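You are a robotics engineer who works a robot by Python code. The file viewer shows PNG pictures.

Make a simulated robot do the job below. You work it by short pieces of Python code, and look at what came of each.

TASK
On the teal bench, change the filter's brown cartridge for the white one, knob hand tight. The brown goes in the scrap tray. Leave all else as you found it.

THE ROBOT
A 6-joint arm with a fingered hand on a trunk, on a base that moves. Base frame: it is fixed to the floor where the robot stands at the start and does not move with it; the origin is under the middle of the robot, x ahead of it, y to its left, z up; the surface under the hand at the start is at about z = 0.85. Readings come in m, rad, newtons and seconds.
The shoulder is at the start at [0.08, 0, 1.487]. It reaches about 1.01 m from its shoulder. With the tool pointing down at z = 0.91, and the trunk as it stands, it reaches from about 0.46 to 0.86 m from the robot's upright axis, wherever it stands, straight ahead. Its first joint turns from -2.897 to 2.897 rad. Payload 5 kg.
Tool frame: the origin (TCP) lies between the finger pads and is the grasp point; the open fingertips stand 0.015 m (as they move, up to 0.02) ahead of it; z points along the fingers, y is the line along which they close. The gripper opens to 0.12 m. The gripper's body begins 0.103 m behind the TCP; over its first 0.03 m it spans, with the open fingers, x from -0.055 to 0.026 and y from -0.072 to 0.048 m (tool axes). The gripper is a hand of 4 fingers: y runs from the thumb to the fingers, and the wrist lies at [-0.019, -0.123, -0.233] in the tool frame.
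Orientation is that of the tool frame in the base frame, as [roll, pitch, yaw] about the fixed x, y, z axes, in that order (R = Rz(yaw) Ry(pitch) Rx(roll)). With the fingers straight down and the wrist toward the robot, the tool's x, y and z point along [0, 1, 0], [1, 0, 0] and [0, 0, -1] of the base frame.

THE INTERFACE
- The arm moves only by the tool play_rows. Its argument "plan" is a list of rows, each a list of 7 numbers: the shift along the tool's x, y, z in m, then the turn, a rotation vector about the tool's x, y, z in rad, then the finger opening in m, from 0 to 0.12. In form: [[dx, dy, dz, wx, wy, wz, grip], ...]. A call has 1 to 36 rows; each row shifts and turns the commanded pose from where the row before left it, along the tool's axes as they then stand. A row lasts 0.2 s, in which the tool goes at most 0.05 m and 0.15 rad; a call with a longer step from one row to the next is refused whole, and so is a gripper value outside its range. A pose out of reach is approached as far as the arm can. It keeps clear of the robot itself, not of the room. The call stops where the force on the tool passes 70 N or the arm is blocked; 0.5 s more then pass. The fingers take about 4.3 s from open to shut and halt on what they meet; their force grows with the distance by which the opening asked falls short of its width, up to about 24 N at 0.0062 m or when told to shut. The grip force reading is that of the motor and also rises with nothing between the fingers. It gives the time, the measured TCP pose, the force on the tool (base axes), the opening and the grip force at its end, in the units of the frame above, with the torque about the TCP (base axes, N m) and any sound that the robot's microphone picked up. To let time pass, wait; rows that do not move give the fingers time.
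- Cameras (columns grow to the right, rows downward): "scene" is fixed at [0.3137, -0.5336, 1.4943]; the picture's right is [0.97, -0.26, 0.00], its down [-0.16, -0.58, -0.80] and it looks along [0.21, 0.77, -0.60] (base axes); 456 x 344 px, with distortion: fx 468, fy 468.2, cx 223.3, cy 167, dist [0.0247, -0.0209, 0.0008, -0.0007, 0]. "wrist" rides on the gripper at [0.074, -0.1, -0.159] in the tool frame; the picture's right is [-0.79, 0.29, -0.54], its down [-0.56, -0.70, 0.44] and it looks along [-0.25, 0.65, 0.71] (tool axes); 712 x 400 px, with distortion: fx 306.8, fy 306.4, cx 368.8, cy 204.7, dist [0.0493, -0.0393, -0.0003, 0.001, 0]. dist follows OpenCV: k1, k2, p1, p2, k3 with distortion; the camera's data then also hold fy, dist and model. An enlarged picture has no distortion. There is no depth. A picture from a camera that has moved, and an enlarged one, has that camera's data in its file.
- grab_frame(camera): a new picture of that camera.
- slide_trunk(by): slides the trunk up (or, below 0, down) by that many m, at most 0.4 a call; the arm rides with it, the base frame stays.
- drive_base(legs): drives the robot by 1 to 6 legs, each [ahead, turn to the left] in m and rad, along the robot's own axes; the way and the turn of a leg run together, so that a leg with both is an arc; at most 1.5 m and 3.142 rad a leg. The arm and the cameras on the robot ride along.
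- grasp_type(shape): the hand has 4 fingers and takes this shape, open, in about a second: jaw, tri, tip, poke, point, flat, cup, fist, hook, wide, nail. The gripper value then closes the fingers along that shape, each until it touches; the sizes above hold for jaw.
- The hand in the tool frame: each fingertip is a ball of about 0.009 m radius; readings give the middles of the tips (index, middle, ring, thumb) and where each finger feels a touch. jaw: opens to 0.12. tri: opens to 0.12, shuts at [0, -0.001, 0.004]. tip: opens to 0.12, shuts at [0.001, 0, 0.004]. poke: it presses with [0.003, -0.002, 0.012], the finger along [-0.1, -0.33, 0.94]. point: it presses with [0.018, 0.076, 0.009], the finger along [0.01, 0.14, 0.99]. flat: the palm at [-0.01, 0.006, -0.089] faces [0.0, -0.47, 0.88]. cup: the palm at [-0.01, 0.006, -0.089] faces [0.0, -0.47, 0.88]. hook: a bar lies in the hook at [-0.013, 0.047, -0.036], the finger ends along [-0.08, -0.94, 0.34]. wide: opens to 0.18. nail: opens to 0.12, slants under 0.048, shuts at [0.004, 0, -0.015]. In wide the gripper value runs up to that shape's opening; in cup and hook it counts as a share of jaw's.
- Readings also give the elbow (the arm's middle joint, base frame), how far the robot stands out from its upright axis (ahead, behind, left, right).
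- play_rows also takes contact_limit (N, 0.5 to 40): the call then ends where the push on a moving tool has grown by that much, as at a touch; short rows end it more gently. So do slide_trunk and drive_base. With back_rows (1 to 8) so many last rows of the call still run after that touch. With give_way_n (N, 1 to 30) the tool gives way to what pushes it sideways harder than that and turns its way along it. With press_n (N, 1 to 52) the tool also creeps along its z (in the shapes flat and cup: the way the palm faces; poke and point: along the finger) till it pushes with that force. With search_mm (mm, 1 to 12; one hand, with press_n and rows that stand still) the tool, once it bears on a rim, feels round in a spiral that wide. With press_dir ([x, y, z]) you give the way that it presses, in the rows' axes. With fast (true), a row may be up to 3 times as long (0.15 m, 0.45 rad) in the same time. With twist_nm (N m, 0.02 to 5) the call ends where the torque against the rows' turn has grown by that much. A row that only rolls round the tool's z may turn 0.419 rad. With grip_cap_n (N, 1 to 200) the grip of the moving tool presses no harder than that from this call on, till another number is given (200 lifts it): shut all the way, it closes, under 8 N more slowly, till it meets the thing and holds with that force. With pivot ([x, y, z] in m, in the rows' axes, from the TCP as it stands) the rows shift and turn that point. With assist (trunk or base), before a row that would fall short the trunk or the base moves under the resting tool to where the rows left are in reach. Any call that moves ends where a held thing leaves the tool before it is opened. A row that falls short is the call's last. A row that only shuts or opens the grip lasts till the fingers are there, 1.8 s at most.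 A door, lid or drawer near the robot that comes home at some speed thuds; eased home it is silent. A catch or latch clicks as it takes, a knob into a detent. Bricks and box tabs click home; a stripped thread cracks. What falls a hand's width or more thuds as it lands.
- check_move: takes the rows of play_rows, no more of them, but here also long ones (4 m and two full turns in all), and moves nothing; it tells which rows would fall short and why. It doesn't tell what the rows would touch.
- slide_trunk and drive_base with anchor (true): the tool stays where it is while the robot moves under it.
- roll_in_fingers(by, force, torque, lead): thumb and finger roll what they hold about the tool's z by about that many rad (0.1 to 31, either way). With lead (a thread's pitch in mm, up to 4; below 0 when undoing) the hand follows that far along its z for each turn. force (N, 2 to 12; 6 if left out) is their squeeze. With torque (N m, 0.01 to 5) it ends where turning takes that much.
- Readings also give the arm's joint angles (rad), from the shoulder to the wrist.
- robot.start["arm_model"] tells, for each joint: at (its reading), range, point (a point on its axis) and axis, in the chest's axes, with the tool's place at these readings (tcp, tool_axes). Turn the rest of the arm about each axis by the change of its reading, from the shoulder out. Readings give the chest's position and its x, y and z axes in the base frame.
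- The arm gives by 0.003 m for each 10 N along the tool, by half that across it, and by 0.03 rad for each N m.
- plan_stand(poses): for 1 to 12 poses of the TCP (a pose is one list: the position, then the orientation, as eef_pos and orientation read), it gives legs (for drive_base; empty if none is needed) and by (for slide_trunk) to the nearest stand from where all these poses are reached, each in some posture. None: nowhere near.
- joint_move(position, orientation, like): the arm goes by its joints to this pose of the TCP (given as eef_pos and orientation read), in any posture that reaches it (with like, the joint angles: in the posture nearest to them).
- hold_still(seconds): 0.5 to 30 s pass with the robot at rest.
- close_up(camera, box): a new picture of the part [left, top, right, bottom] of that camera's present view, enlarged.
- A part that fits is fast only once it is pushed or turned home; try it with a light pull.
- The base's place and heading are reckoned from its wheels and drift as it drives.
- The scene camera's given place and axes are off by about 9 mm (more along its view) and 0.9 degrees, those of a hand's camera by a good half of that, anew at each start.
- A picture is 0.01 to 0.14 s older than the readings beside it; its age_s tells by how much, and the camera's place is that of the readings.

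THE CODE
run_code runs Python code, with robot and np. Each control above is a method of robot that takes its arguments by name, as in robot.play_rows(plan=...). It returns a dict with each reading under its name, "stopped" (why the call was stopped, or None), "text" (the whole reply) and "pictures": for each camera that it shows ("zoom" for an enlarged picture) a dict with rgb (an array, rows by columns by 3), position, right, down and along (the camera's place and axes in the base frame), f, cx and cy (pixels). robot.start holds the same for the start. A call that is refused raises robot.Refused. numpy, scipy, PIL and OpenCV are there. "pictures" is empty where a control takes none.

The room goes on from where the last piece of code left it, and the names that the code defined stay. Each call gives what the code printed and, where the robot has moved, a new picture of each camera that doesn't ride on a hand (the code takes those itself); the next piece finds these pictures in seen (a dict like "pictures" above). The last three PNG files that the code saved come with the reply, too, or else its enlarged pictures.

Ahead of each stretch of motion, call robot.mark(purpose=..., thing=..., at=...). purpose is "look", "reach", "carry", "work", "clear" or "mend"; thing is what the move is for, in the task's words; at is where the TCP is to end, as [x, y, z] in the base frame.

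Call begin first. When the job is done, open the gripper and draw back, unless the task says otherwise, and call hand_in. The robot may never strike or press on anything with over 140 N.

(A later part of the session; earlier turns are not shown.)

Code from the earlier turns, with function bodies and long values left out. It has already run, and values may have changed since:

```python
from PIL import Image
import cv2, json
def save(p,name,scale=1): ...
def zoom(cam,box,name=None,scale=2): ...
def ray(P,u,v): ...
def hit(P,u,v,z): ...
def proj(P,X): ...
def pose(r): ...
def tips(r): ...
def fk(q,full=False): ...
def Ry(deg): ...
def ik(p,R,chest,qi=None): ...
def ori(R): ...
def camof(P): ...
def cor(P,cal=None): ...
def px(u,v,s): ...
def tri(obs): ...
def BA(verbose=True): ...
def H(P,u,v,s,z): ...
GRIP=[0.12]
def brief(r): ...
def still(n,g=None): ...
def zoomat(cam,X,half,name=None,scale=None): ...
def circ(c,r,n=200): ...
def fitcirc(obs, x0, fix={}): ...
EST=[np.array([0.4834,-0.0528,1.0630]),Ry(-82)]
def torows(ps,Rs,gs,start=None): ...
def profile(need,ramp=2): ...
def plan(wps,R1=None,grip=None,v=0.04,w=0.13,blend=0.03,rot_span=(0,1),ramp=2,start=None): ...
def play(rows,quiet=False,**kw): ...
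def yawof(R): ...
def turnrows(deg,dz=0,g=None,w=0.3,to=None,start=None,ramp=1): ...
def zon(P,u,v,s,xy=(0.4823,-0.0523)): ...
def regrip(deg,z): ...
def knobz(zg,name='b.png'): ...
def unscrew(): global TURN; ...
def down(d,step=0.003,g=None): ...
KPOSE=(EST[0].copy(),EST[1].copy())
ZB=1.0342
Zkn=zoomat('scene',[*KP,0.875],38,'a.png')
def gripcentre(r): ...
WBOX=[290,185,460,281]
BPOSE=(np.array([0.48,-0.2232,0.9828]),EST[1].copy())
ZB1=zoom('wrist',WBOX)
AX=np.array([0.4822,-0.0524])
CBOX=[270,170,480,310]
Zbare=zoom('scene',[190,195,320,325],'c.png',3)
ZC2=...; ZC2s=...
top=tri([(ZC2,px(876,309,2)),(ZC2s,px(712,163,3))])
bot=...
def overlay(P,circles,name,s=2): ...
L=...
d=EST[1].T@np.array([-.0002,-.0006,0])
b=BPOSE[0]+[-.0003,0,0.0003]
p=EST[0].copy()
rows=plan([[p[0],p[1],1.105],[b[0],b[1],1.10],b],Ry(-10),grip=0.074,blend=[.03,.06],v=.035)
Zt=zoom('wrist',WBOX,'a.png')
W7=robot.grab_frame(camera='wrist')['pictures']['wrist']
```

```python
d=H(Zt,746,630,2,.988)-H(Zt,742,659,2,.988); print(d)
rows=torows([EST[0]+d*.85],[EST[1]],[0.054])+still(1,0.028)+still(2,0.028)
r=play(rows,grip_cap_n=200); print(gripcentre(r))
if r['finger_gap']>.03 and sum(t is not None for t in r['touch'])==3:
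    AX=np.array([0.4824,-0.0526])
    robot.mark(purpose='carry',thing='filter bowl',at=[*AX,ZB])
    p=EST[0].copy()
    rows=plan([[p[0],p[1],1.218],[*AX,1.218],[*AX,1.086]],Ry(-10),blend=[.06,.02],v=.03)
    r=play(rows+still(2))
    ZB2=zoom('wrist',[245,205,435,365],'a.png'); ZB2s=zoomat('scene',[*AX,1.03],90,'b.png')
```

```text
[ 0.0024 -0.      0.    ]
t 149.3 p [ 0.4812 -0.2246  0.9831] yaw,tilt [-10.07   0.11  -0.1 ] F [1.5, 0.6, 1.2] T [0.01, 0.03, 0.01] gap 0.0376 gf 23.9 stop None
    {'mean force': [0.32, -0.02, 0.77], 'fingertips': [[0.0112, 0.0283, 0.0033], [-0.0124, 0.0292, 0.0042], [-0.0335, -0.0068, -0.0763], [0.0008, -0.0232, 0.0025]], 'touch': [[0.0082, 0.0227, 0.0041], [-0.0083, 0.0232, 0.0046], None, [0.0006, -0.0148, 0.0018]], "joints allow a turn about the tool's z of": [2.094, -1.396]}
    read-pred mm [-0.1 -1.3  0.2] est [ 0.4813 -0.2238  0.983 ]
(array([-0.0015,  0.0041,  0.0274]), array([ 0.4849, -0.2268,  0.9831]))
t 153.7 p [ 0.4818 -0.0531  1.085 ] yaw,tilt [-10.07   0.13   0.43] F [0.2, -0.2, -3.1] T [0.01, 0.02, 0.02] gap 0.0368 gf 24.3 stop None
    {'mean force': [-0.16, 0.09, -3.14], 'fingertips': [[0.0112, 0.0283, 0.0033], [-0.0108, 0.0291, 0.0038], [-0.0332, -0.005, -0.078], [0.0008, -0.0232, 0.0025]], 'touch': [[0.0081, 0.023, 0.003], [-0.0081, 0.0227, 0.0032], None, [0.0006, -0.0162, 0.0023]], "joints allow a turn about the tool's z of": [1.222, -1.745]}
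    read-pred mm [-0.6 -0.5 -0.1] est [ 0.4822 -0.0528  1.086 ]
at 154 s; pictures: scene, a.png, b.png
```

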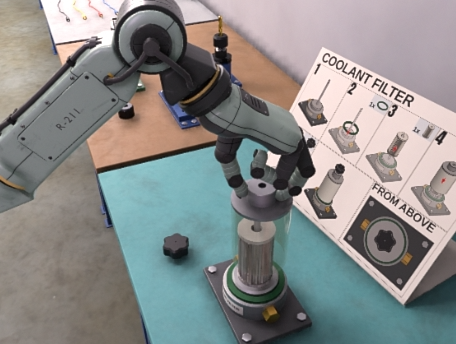

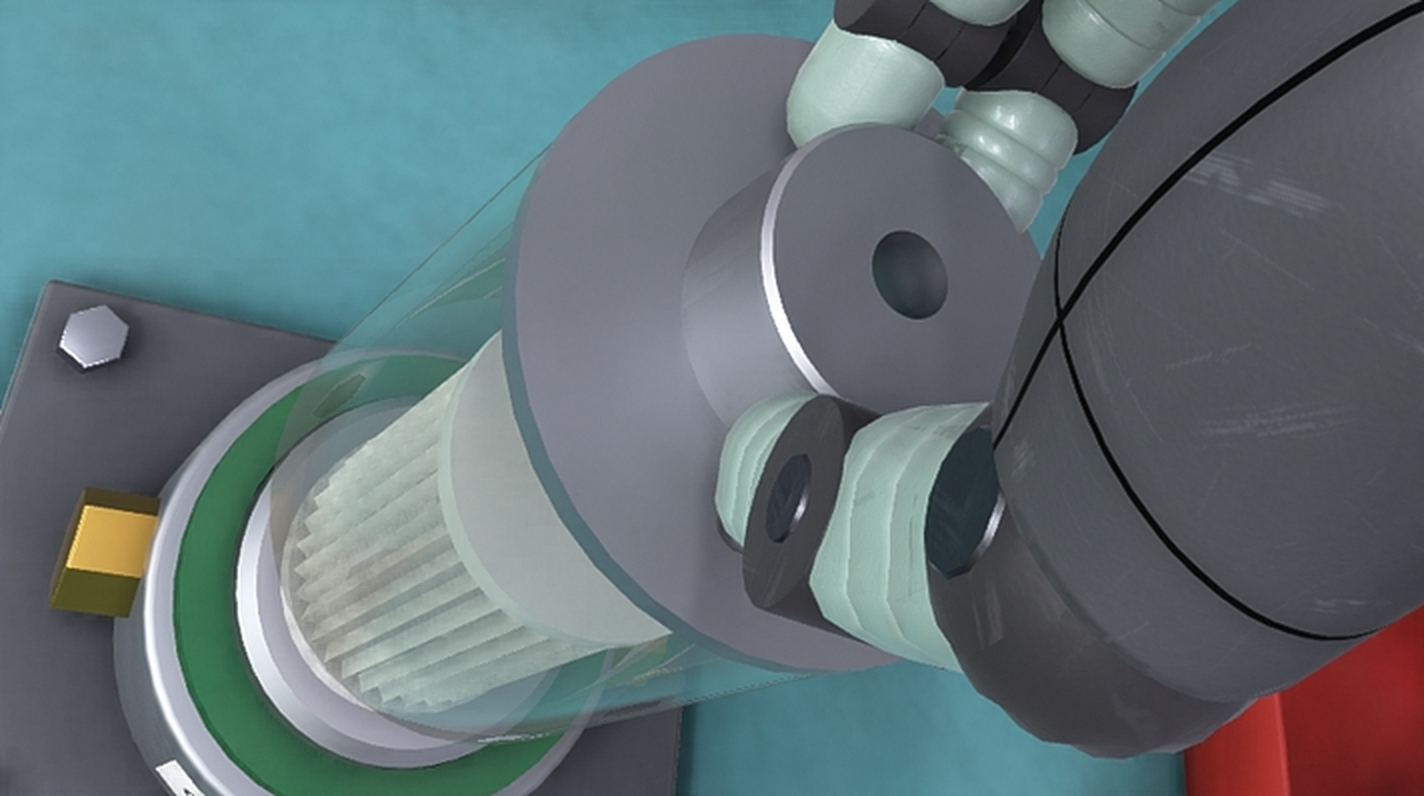

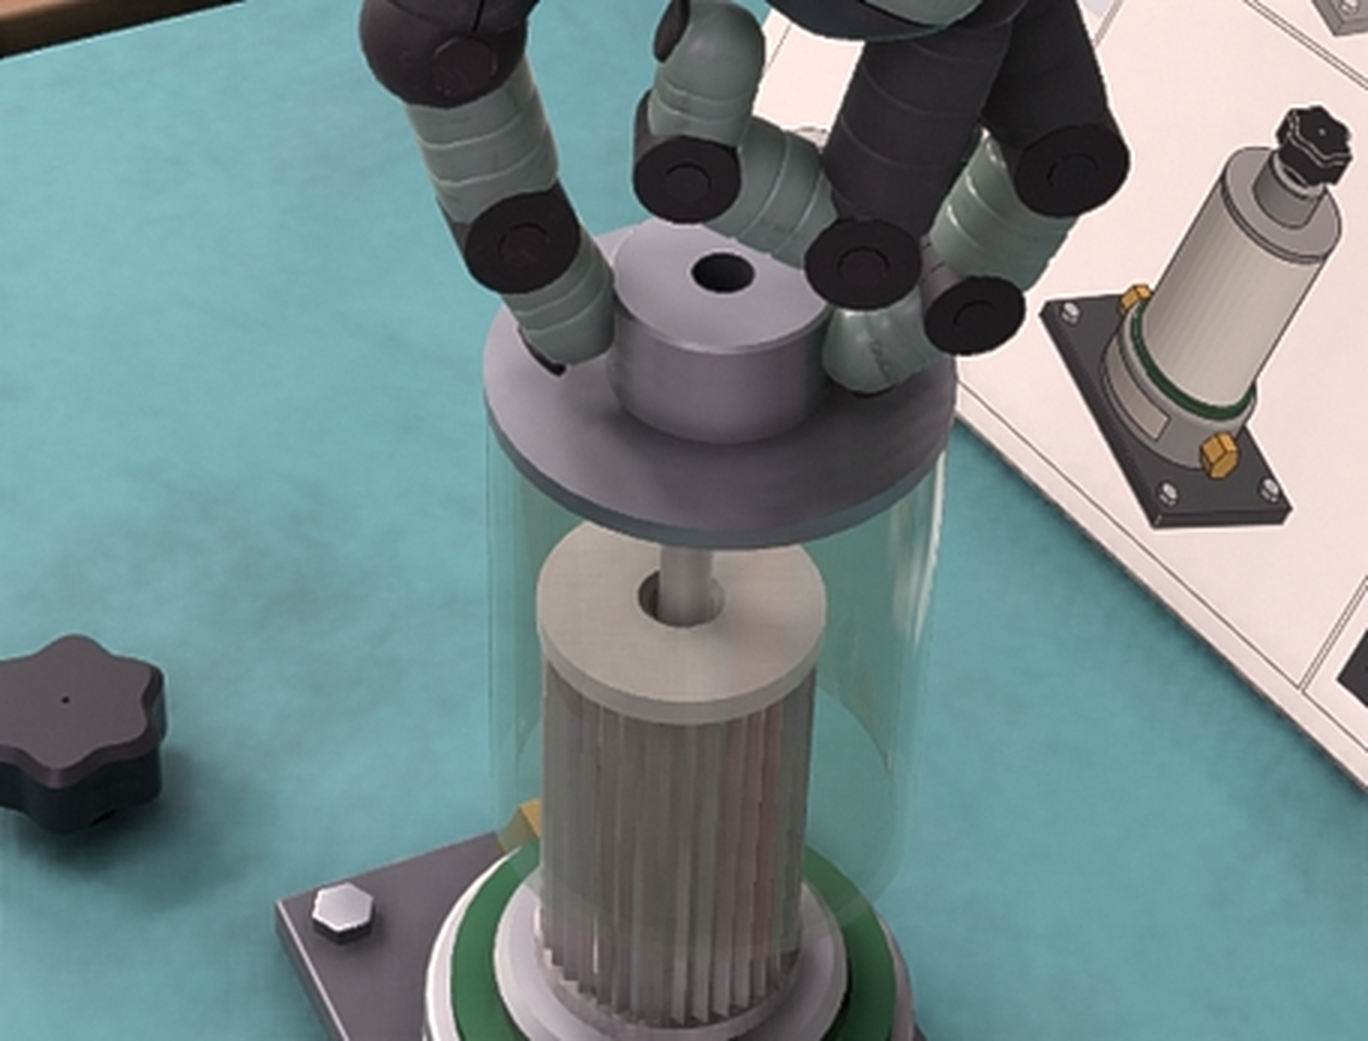

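```python
top=tri([(ZB2,px(910,275,2)),(ZB2s,px(723,272,3))]); print('top',top)
print('white top',tri([(ZB2s,px(682,598,3)),(W7,px(71,159,2))]))
print('ring wrist',fitcirc([(ZB2,2,[(174,610),(200,483),(190,700),(235,768),(255,420)])],[*AX,.9,.046],{2:.9}))
bot=fitcirc([(ZB2,2,[(272,490),(281,580),(318,660),(380,717),(470,742),(295,405)]),(ZB2s,3,[(497,835),(905,850),(880,900),(700,962),(530,895)])],[*AX,.955,.042],{3:.042,2:top[2]-.136}); print('bot',bot)
L=[(bot[0][:3],.042,(255,0,0)),(top,.0205,(255,0,0)),(top-[0,0,.022],.0432,(255,0,0)),(top-[0,0,.136],.042,(255,255,0)),([.4824,-.0524,1.053],.005,(0,0,255)),([.4824,-.0524,.9],.0467,(0,0,255))]
overlay(ZB2,L,'a.png',2); overlay(ZB2s,L,'b.png',3)
```

```text
top [ 0.4868 -0.0541  1.0915]
white top [ 0.4807 -0.0549  1.0122]
ring wrist (array([ 0.4831, -0.0535,  0.9   ,  0.0473]), np.float64(0.000623039944186686))
bot (array([ 0.4868, -0.0533,  0.9555,  0.042 ]), np.float64(0.0019012877471561232))
at 154 s; pictures: a.png, b.png
```

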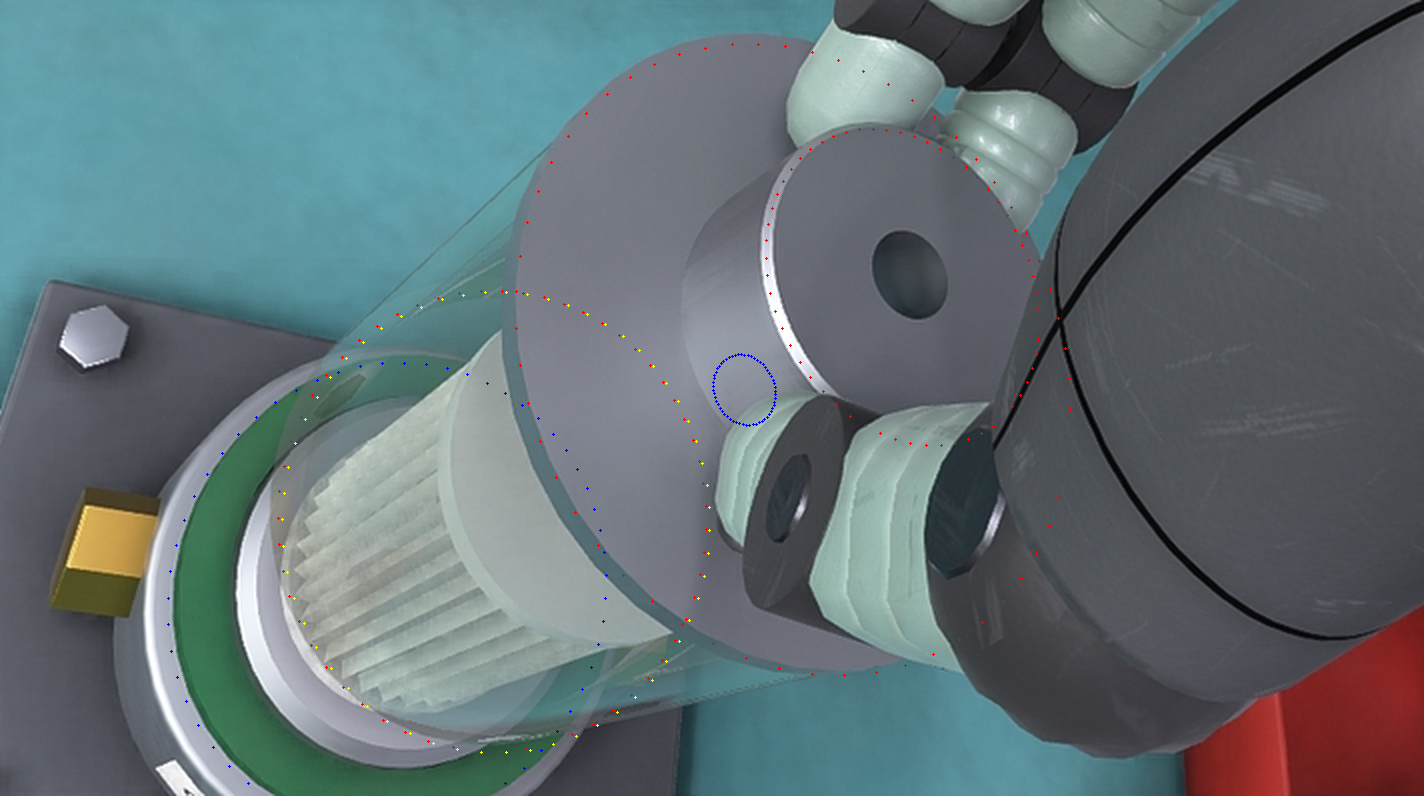

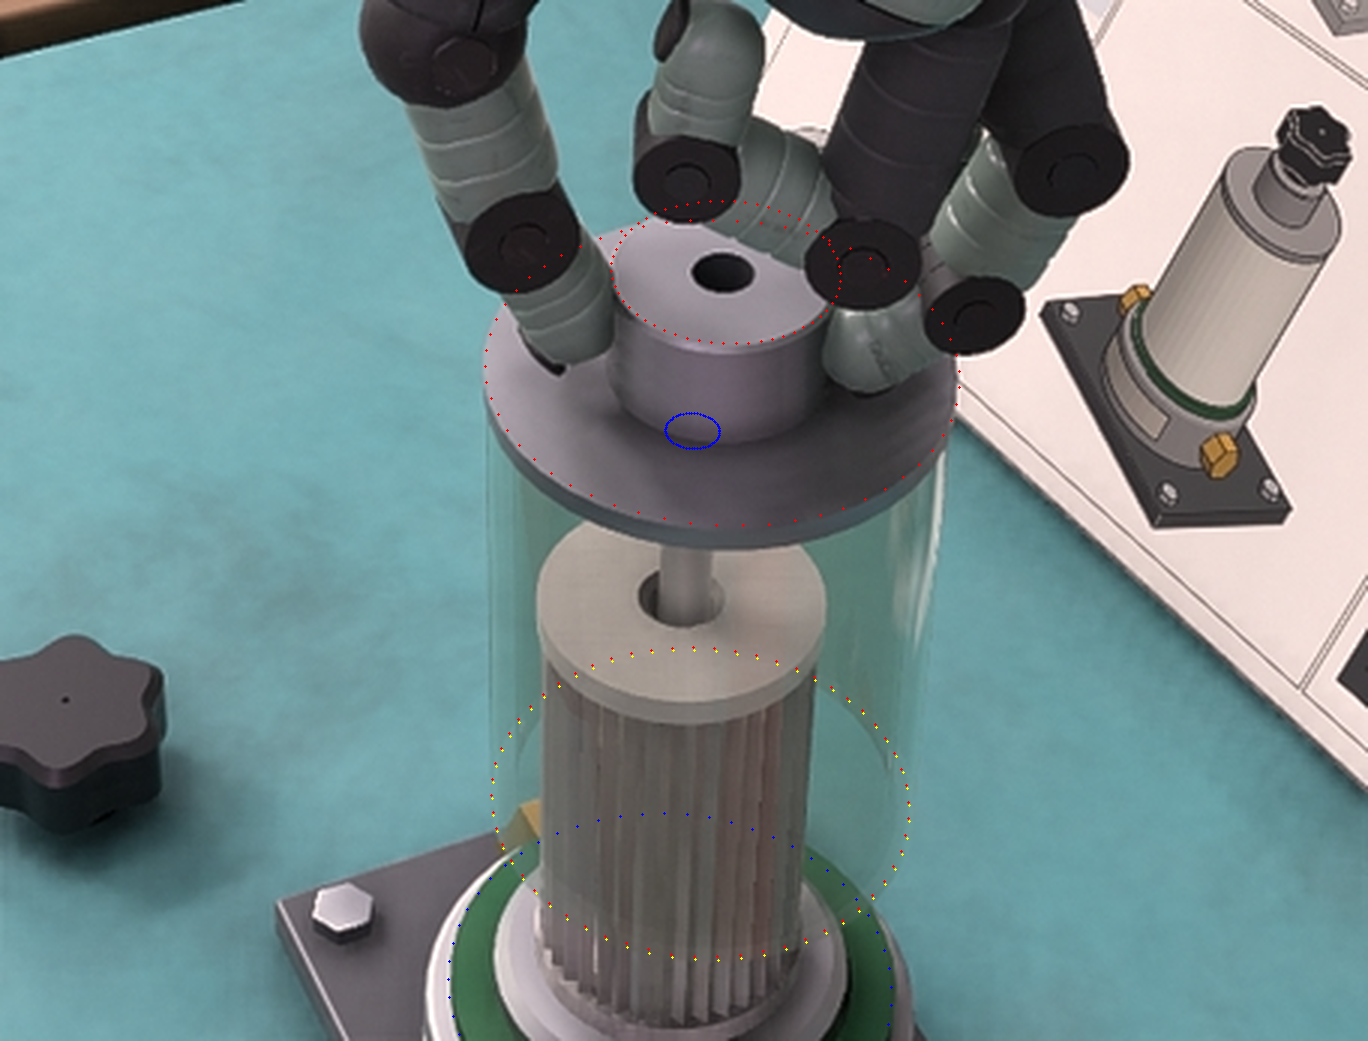

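```python
rows=[list(a) for a in down(.045,.00301)+down(.0119,.002)]
d=EST[1].T@np.array([-.0042,.0012,0])/2
for i in (0,1): rows[i][:3]=[float(a) for a in np.array(rows[i][:3])+d]
r=play(rows,contact_limit=9)
Zt=zoom('wrist',WBOX,'a.png'); Zt2=zoom('scene',[170,185,340,330],'b.png',3)
```

```text
t 158.7 p [ 0.4796 -0.0508  1.0343] yaw,tilt [-10.07   0.25   0.45] F [-0.7, -0.4, -1.1] T [-0.02, 0.05, -0.06] gap 0.0363 gf 23.5 stop stopped in row 21: the force on the tool changed by as much as was asked; the commanded pose now lies on the row's line, as far along as the tool got
    {'fingertips': [[0.0112, 0.0283, 0.0033], [-0.0108, 0.028, 0.0046], [-0.0332, -0.005, -0.078], [0.0024, -0.0232, 0.0024]], 'touch': [[0.0087, 0.0211, 0.004], [-0.0083, 0.0227, 0.0039], None, [0.0021, -0.0164, 0.0024]], "joints allow a turn about the tool's z of": [1.396, -2.443], 'stopped in row 21': "the force on the tool changed by as much as was asked; the commanded pose now lies on the row's line, as far along as the tool got"}
    read-pred mm [1.6 0.8 5.2] est [ 0.4796 -0.0508  1.0343]
at 159 s; pictures: scene, a.png, b.png
```

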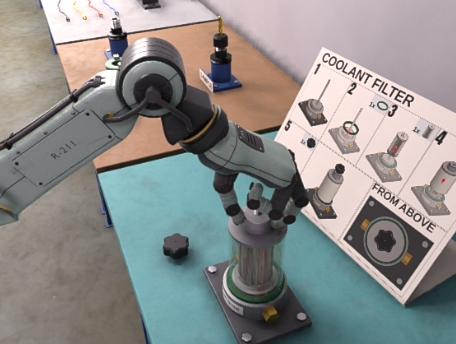

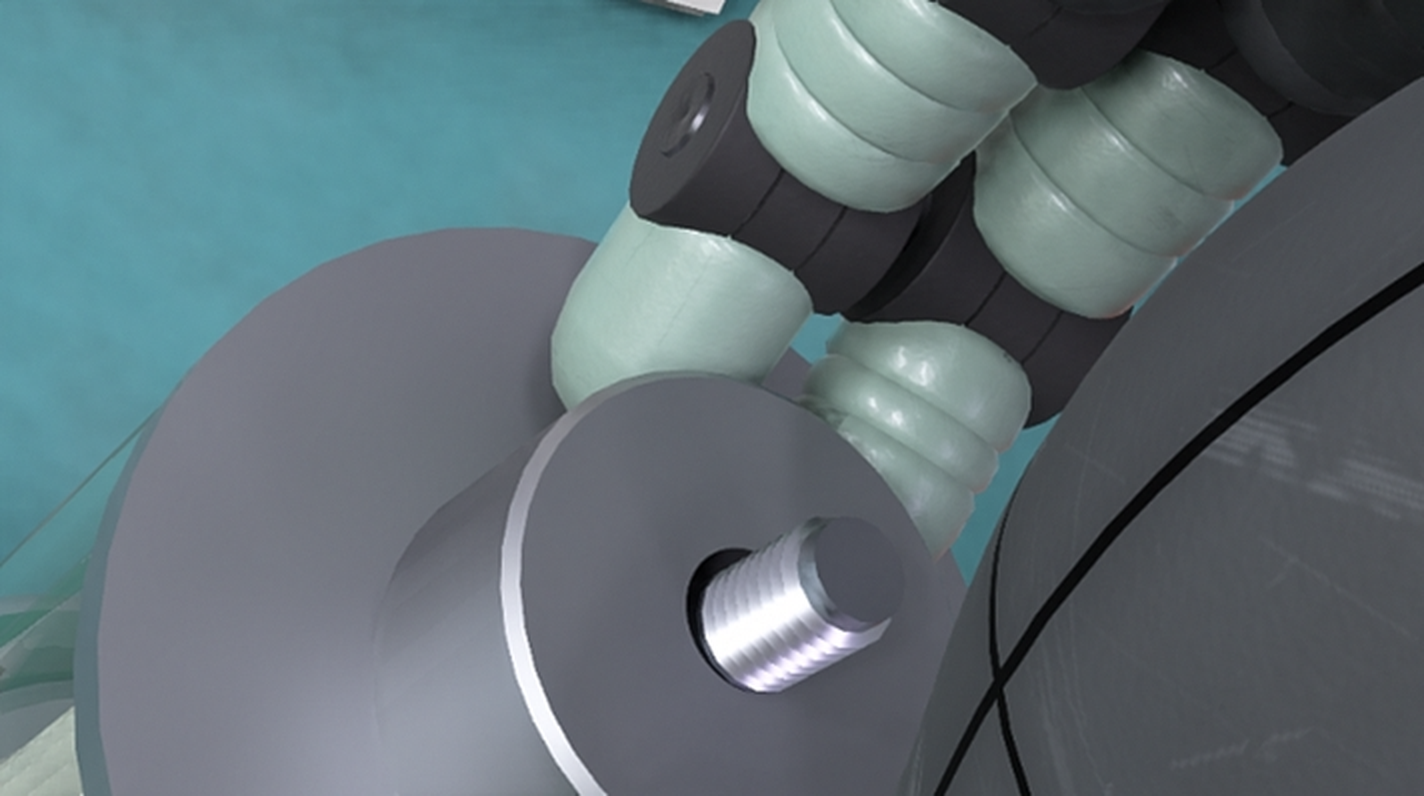

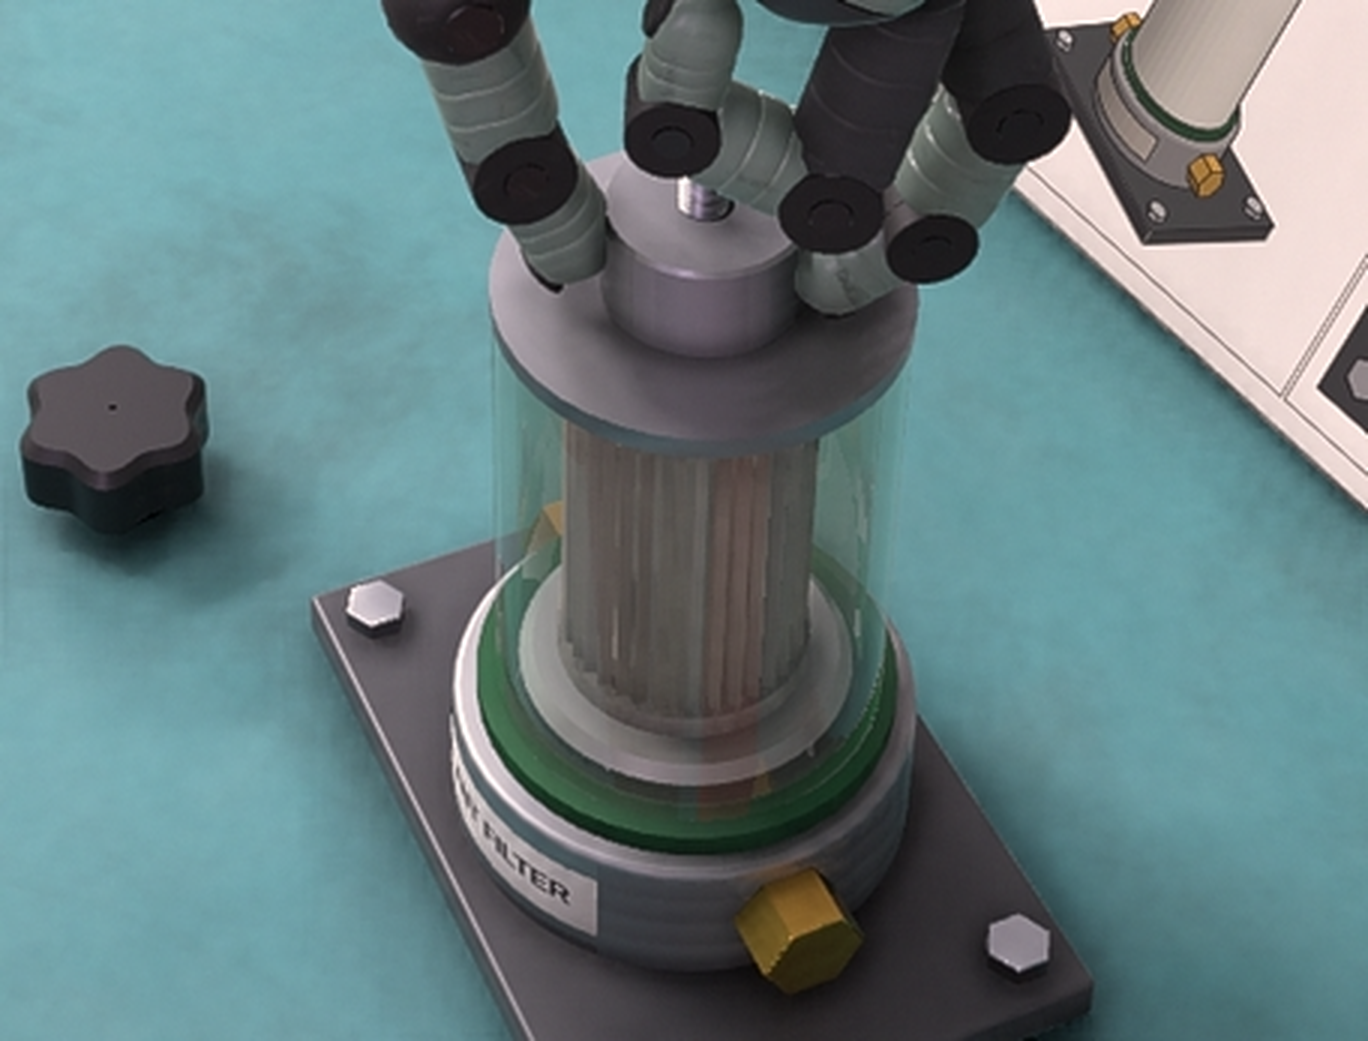

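```python
kc=H(Zkn,693,477,3,.882); d=H(Zkn,713,322,3,.882)-H(Zkn,672,638,3,.882); lob=np.degrees(np.arctan2(d[1],d[0])); yk=(lob+30+30)%60-30; print(kc,lob,yk,KPOSE[0])
robot.mark(purpose='clear',thing='filter bowl',at=[*AX,ZB])
r=play(still(1,0.064),quiet=True)
k=np.array([(kc[0]+.3755)/2,(kc[1]+.0808)/2,0.8752])
robot.mark(purpose='reach',thing='knob',at=list(map(float,k)))
p=EST[0].copy()
rows=plan([[p[0],p[1],1.105],[k[0],k[1],1.10],k],Ry(yk),grip=0.064,blend=[.03,.07],v=.035,rot_span=(.2,.8))
r=play(rows)
Zt=zoom('wrist',[290,205,460,320],'a.png'); Zt2=zoom('scene',[218,185,298,245],'b.png',3)
```

```text
[0.3759 0.0804 0.882 ] 74.38356387065316 -15.616436129346823 [0.3747 0.0811 0.8746]
t 163.4 p [0.3756 0.0816 0.8733] yaw,tilt [-15.69   0.23  -0.05] F [0.3, 0.3, -0.6] T [0.0, -0.03, 0.02] gap 0.0641 gf 0.0 stop None
    {'fingertips': [[0.0106, 0.0404, 0.0052], [-0.0107, 0.0406, 0.0042], [-0.0332, -0.0084, -0.0664], [-0.0007, -0.0421, 0.0034]], "joints allow a turn about the tool's z of": [1.745, -3.316]}
    read-pred mm [-0.1  1.  -1.9] est [0.3757 0.0809 0.8745]
at 163 s; pictures: scene, a.png, b.png
```

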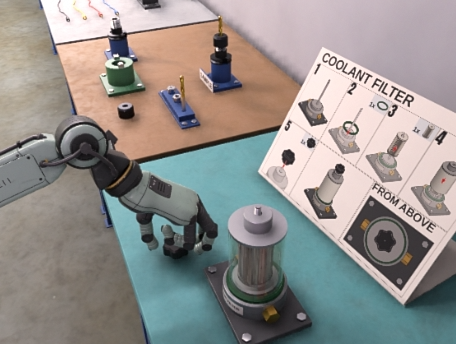

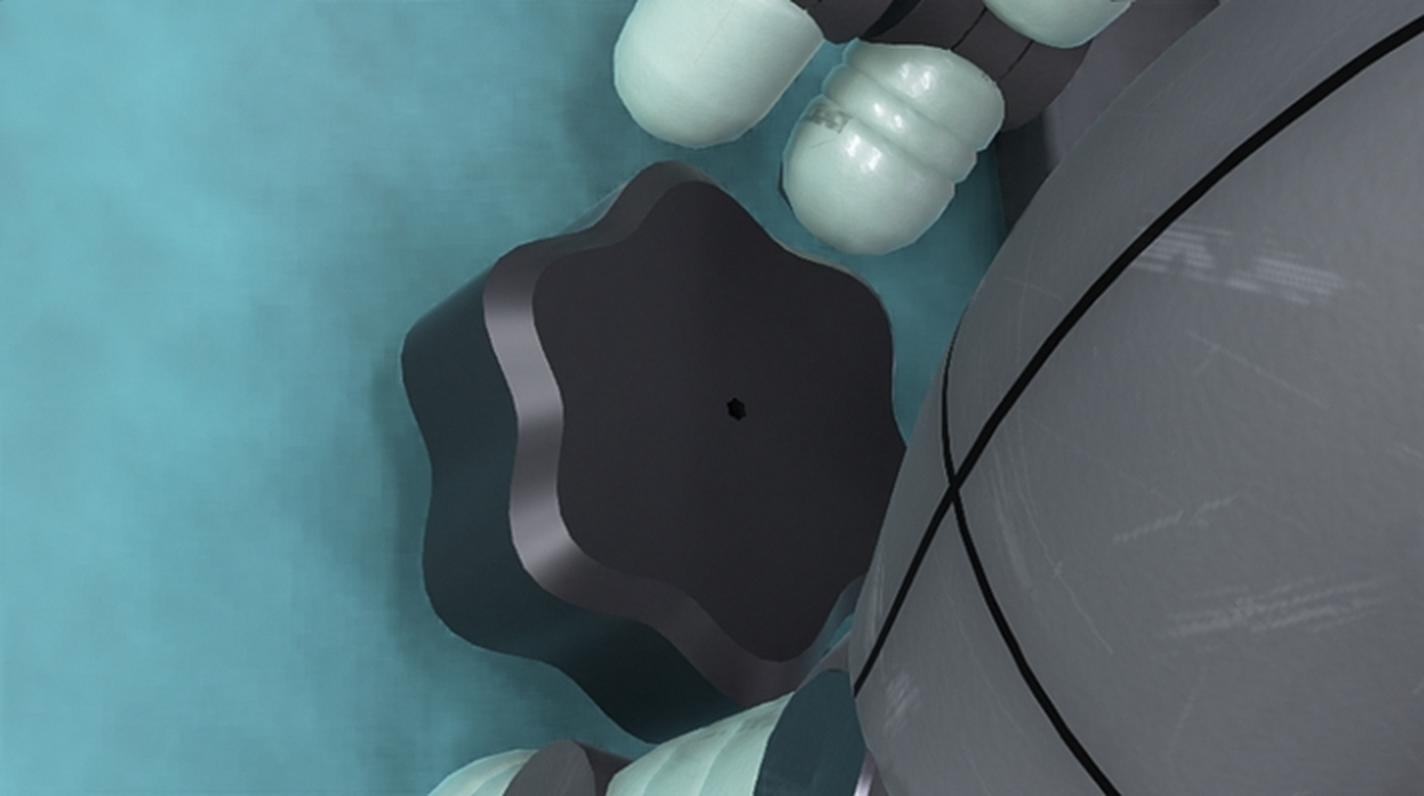

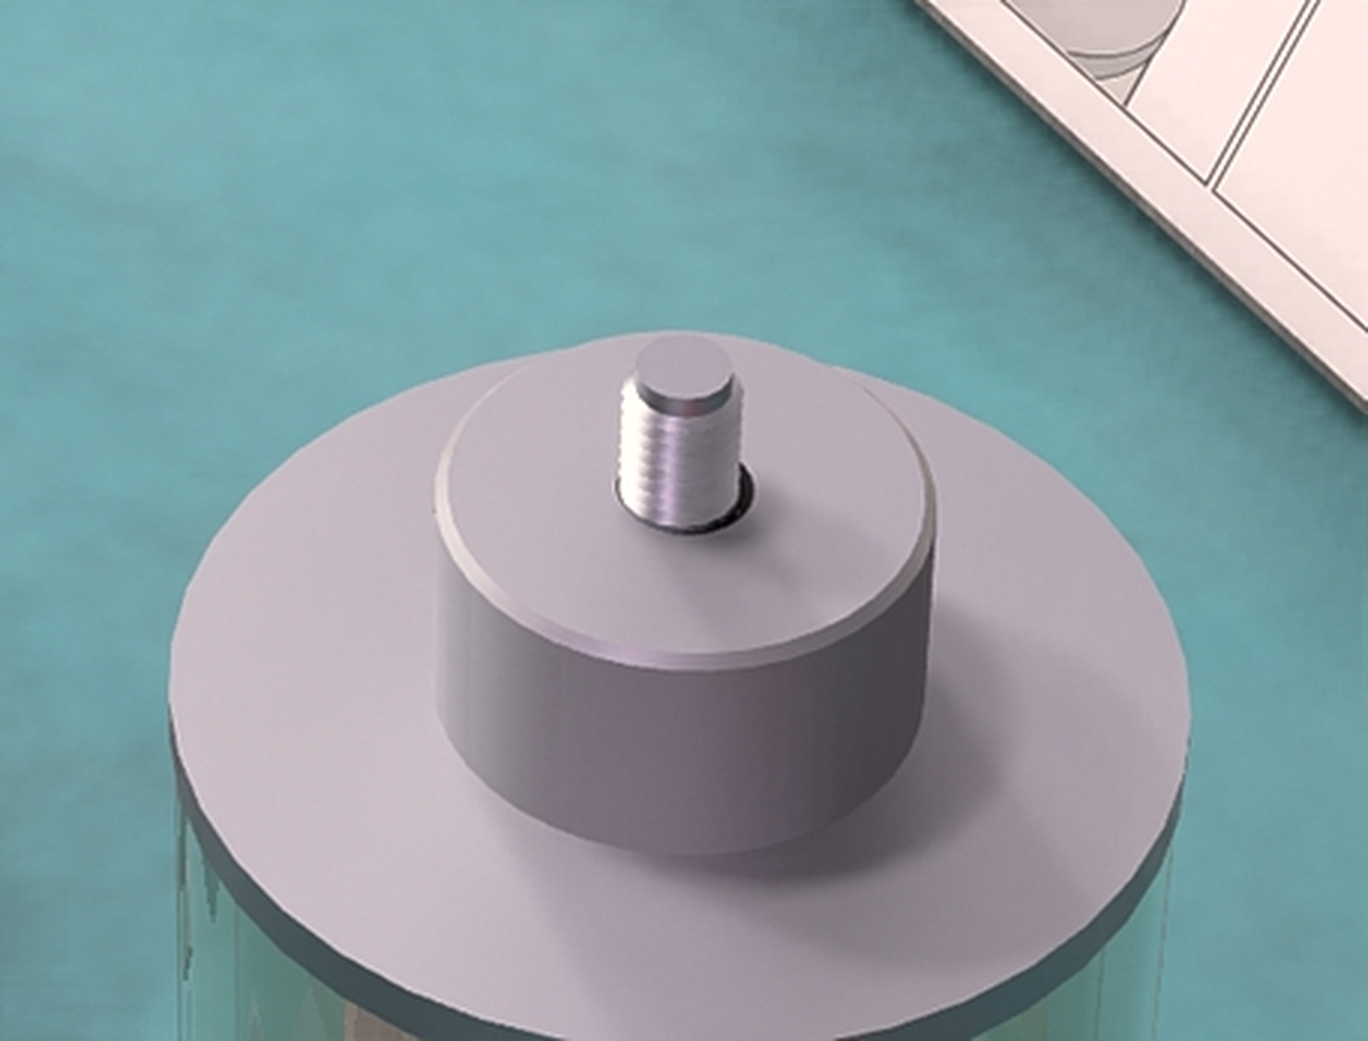

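```python
r=play(still(1,0.03)+still(2,0.03)); print(gripcentre(r))
Zk3=zoom('wrist',[290,205,460,320],'c.png')
if r['finger_gap']>.032 and sum(t is not None for t in r['touch'])==3:
    robot.mark(purpose='carry',thing='knob',at=[*AX,1.068])
    p=EST[0].copy()
    rows=plan([[p[0],p[1],1.125],[AX[0]-.006,AX[1]+.008,1.102],[*AX,1.085]],Ry(72),blend=[.07,.015],v=.035,rot_span=(.25,1))
    c=robot.check_move(plan=rows); print(len(rows),c['text'])
    if 'every row is in reach' in c['text']:
        r=play(rows+still(2))
        Zk4=zoom('wrist',[280,205,460,340],'a.png'); Zk4s=zoom('scene',[218,163,298,223],'b.png',3)
```

```text
t 165.3 p [0.376  0.0816 0.8736] yaw,tilt [-15.57  -0.07  -0.08] F [0.0, 0.0, 0.3] T [0.0, 0.03, 0.03] gap 0.0381 gf 24.3 stop None
    {'mean force': [0.3, -0.11, 0.12], 'fingertips': [[0.0122, 0.0267, 0.0049], [-0.0114, 0.0276, 0.0044], [-0.0331, -0.0077, -0.0741], [0.0, -0.0304, 0.0035]], 'touch': [[0.0099, 0.0225, 0.0048], [-0.0101, 0.0218, 0.004], None, [-0.0016, -0.0228, 0.0026]], "joints allow a turn about the tool's z of": [1.745, -3.316]}
    read-pred mm [ 0.3  0.7 -0.9] est [0.3758 0.0812 0.8742]
(array([-0.0007, -0.0004,  0.03  ]), array([0.3754, 0.0811, 0.8736]))
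18 every row is in reach
fingertips at the last pose, as now bent (base frame): [[0.479, -0.023, 1.08], [0.503, -0.029, 1.081], [0.512, -0.069, 1.16], [0.473, -0.081, 1.082]]
t 169.5 p [ 0.4814 -0.0525  1.0837] yaw,tilt [71.69  0.1   0.07] F [-0.9, 0.1, 0.0] T [0.01, 0.05, 0.02] gap 0.0381 gf 23.5 stop None
    {'mean force': [0.0, 0.14, -0.56], 'fingertips': [[0.011, 0.0288, 0.0055], [-0.0114, 0.0276, 0.0044], [-0.0332, -0.0048, -0.0767], [0.0012, -0.0305, 0.0031]], 'touch': [[0.0096, 0.0212, 0.0051], [-0.0105, 0.0219, 0.0039], None, [-0.0008, -0.0229, 0.0026]], "joints allow a turn about the tool's z of": [2.618, -0.175]}
    read-pred mm [-1.   0.1 -1.3] est [ 0.482  -0.0526  1.0845]
at 170 s; pictures: scene, c.png, a.png, b.png
```

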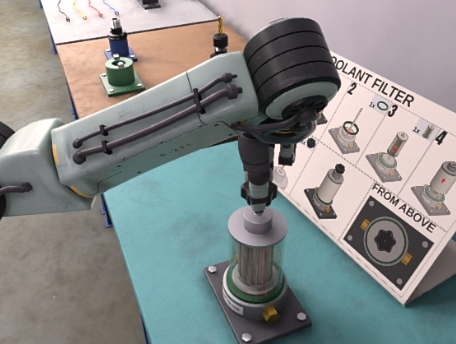

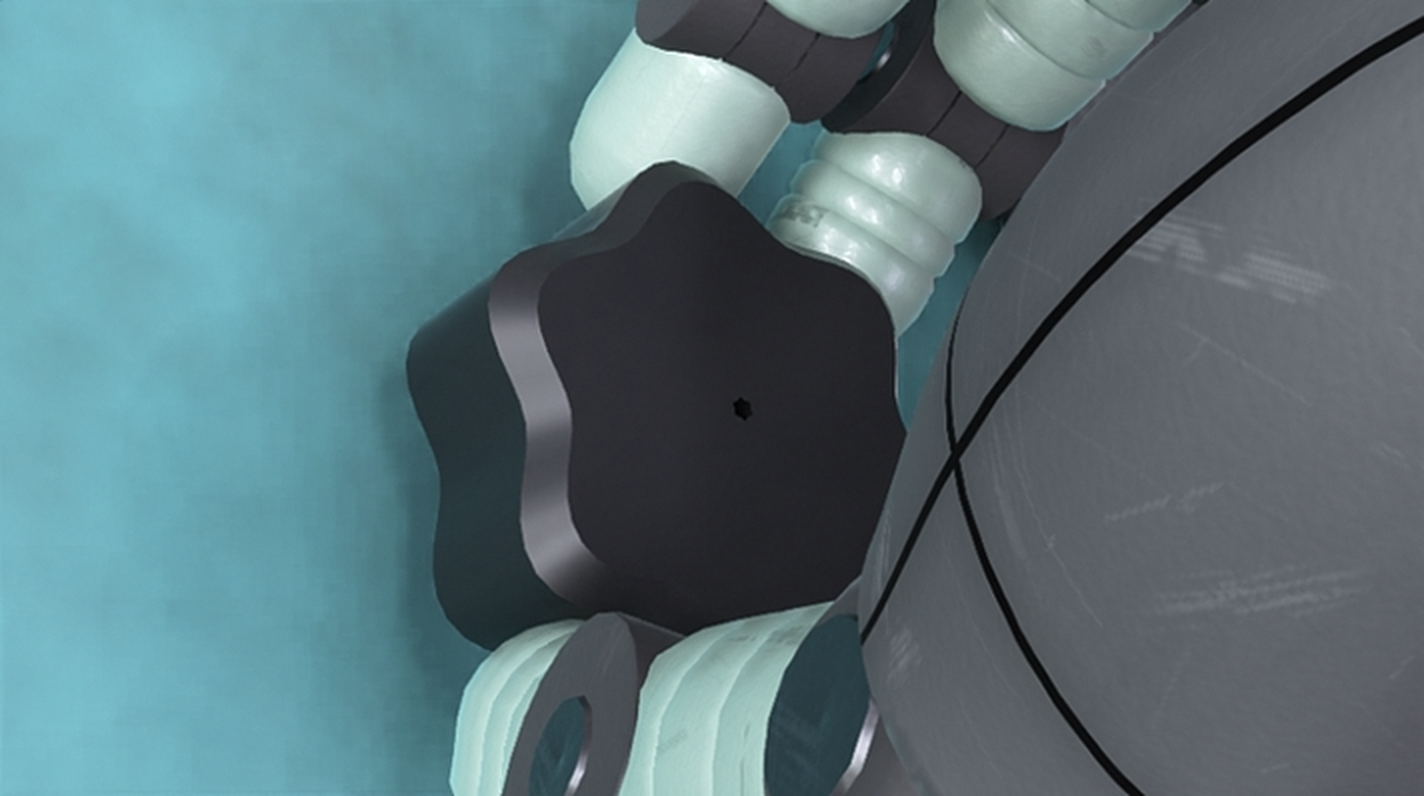

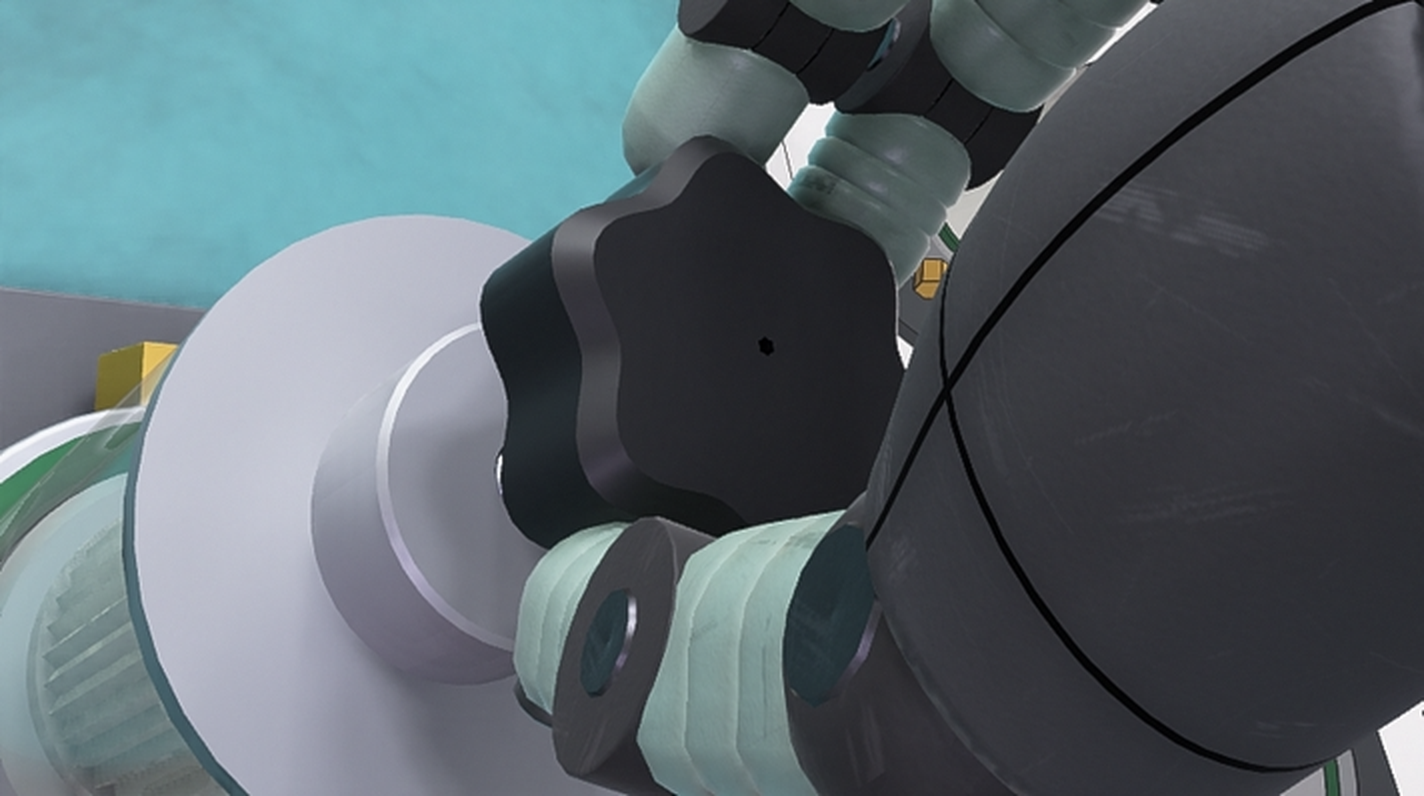

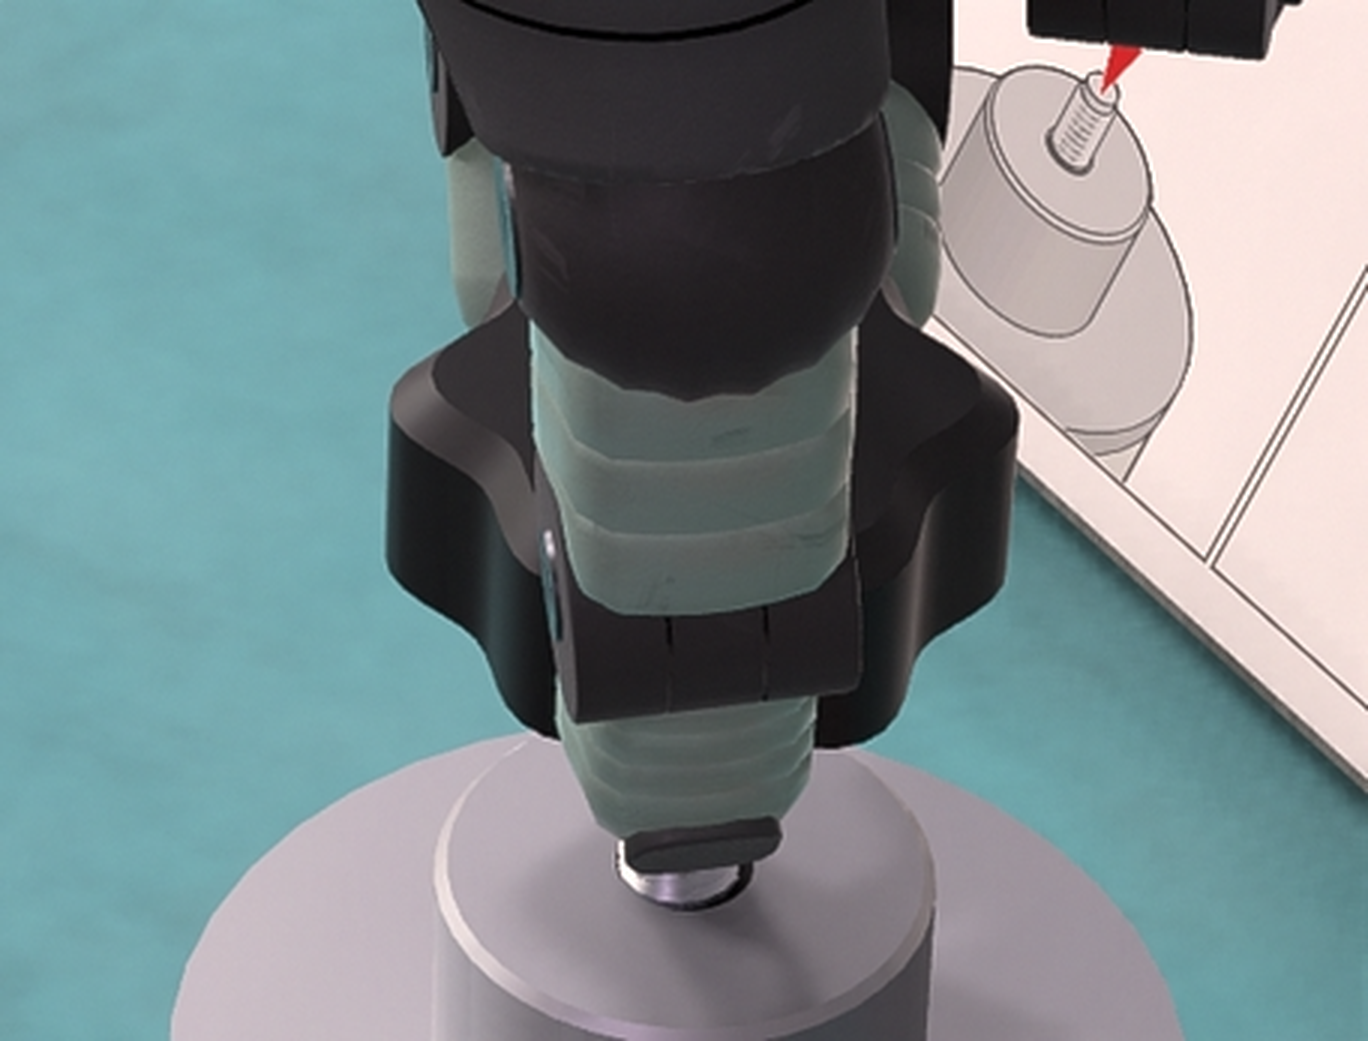

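```python
print('boss wrist',fitcirc([(Zk4,2,[(387,455),(405,385),(450,340),(415,560),(465,620),(510,640)])],[*AX,1.039,.02],{2:1.039,3:.02}))
print('lid wrist',fitcirc([(Zk4,2,[(135,510),(180,345),(280,251),(415,215),(520,236),(170,690),(240,795)])],[*AX,1.017,.043],{2:1.017}))
print('boss scene',H(Zt2,686,489,3,1.039))
for z in(1.091,1.092,1.093): print(z,H(Zk4,766,346,2,z),(H(Zk4s,390,410,3,z-.003)+H(Zk4s,1019,425,3,z-.003))/2)
```

```text
boss wrist (array([ 0.4855, -0.0505,  1.039 ,  0.02  ]), np.float64(0.00040474312731389114))
lid wrist (array([ 0.4859, -0.0508,  1.017 ,  0.0442]), np.float64(0.00036738527459008463))
boss scene [ 0.4831 -0.0519  1.039 ]
1.091 [ 0.4862 -0.05    1.091 ] [ 0.4827 -0.0531  1.088 ]
1.092 [ 0.4855 -0.0505  1.092 ] [ 0.4823 -0.0543  1.089 ]
1.093 [ 0.4848 -0.051   1.093 ] [ 0.4818 -0.0554  1.09  ]
at 170 s; pictures: none, as the robot has not moved
```

```python
p=EST[0].copy(); n=11
ps=[p+np.array([-.0006,-.0002,0])*min(1,(i+1)/2)+[0,0,-.002*(i+1)] for i in range(n)]
Rs=[Ry(72+14*min(1,(i+1)/8)) for i in range(n)]
r=play(torows(ps,Rs,[GRIP[0]]*n),contact_limit=5)
Zt=zoom('wrist',[280,205,460,340],'a.png'); print(knobz(1.0755))
```

```text
t 172.2 p [ 0.4813 -0.0536  1.0693] yaw,tilt [86.01 -0.16 -0.22] F [0.8, -0.4, 0.7] T [0.01, -0.01, -0.08] gap 0.0381 gf 23.8 stop stopped in row 11: the force on the tool changed by as much as was asked; the commanded pose now lies on the row's line, as far along as the tool got
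    {'fingertips': [[0.0109, 0.0274, 0.0033], [-0.011, 0.0282, 0.0041], [-0.0332, -0.0048, -0.0767], [0.0012, -0.0305, 0.0031]], 'touch': [[0.0099, 0.0207, 0.0039], [-0.0103, 0.0218, 0.0042], None, [-0.0017, -0.0236, 0.0029]], "joints allow a turn about the tool's z of": [2.967, 0.0], 'stopped in row 11': "the force on the tool changed by as much as was asked; the commanded pose now lies on the row's line, as far along as the tool got"}
    read-pred mm [-0.1 -0.8  6.8] est [ 0.4813 -0.0536  1.0693]
(array([ 0.479 , -0.0511,  1.0805]), np.float64(34.14511252806024))
at 172 s; pictures: scene, a.png, b.png
```

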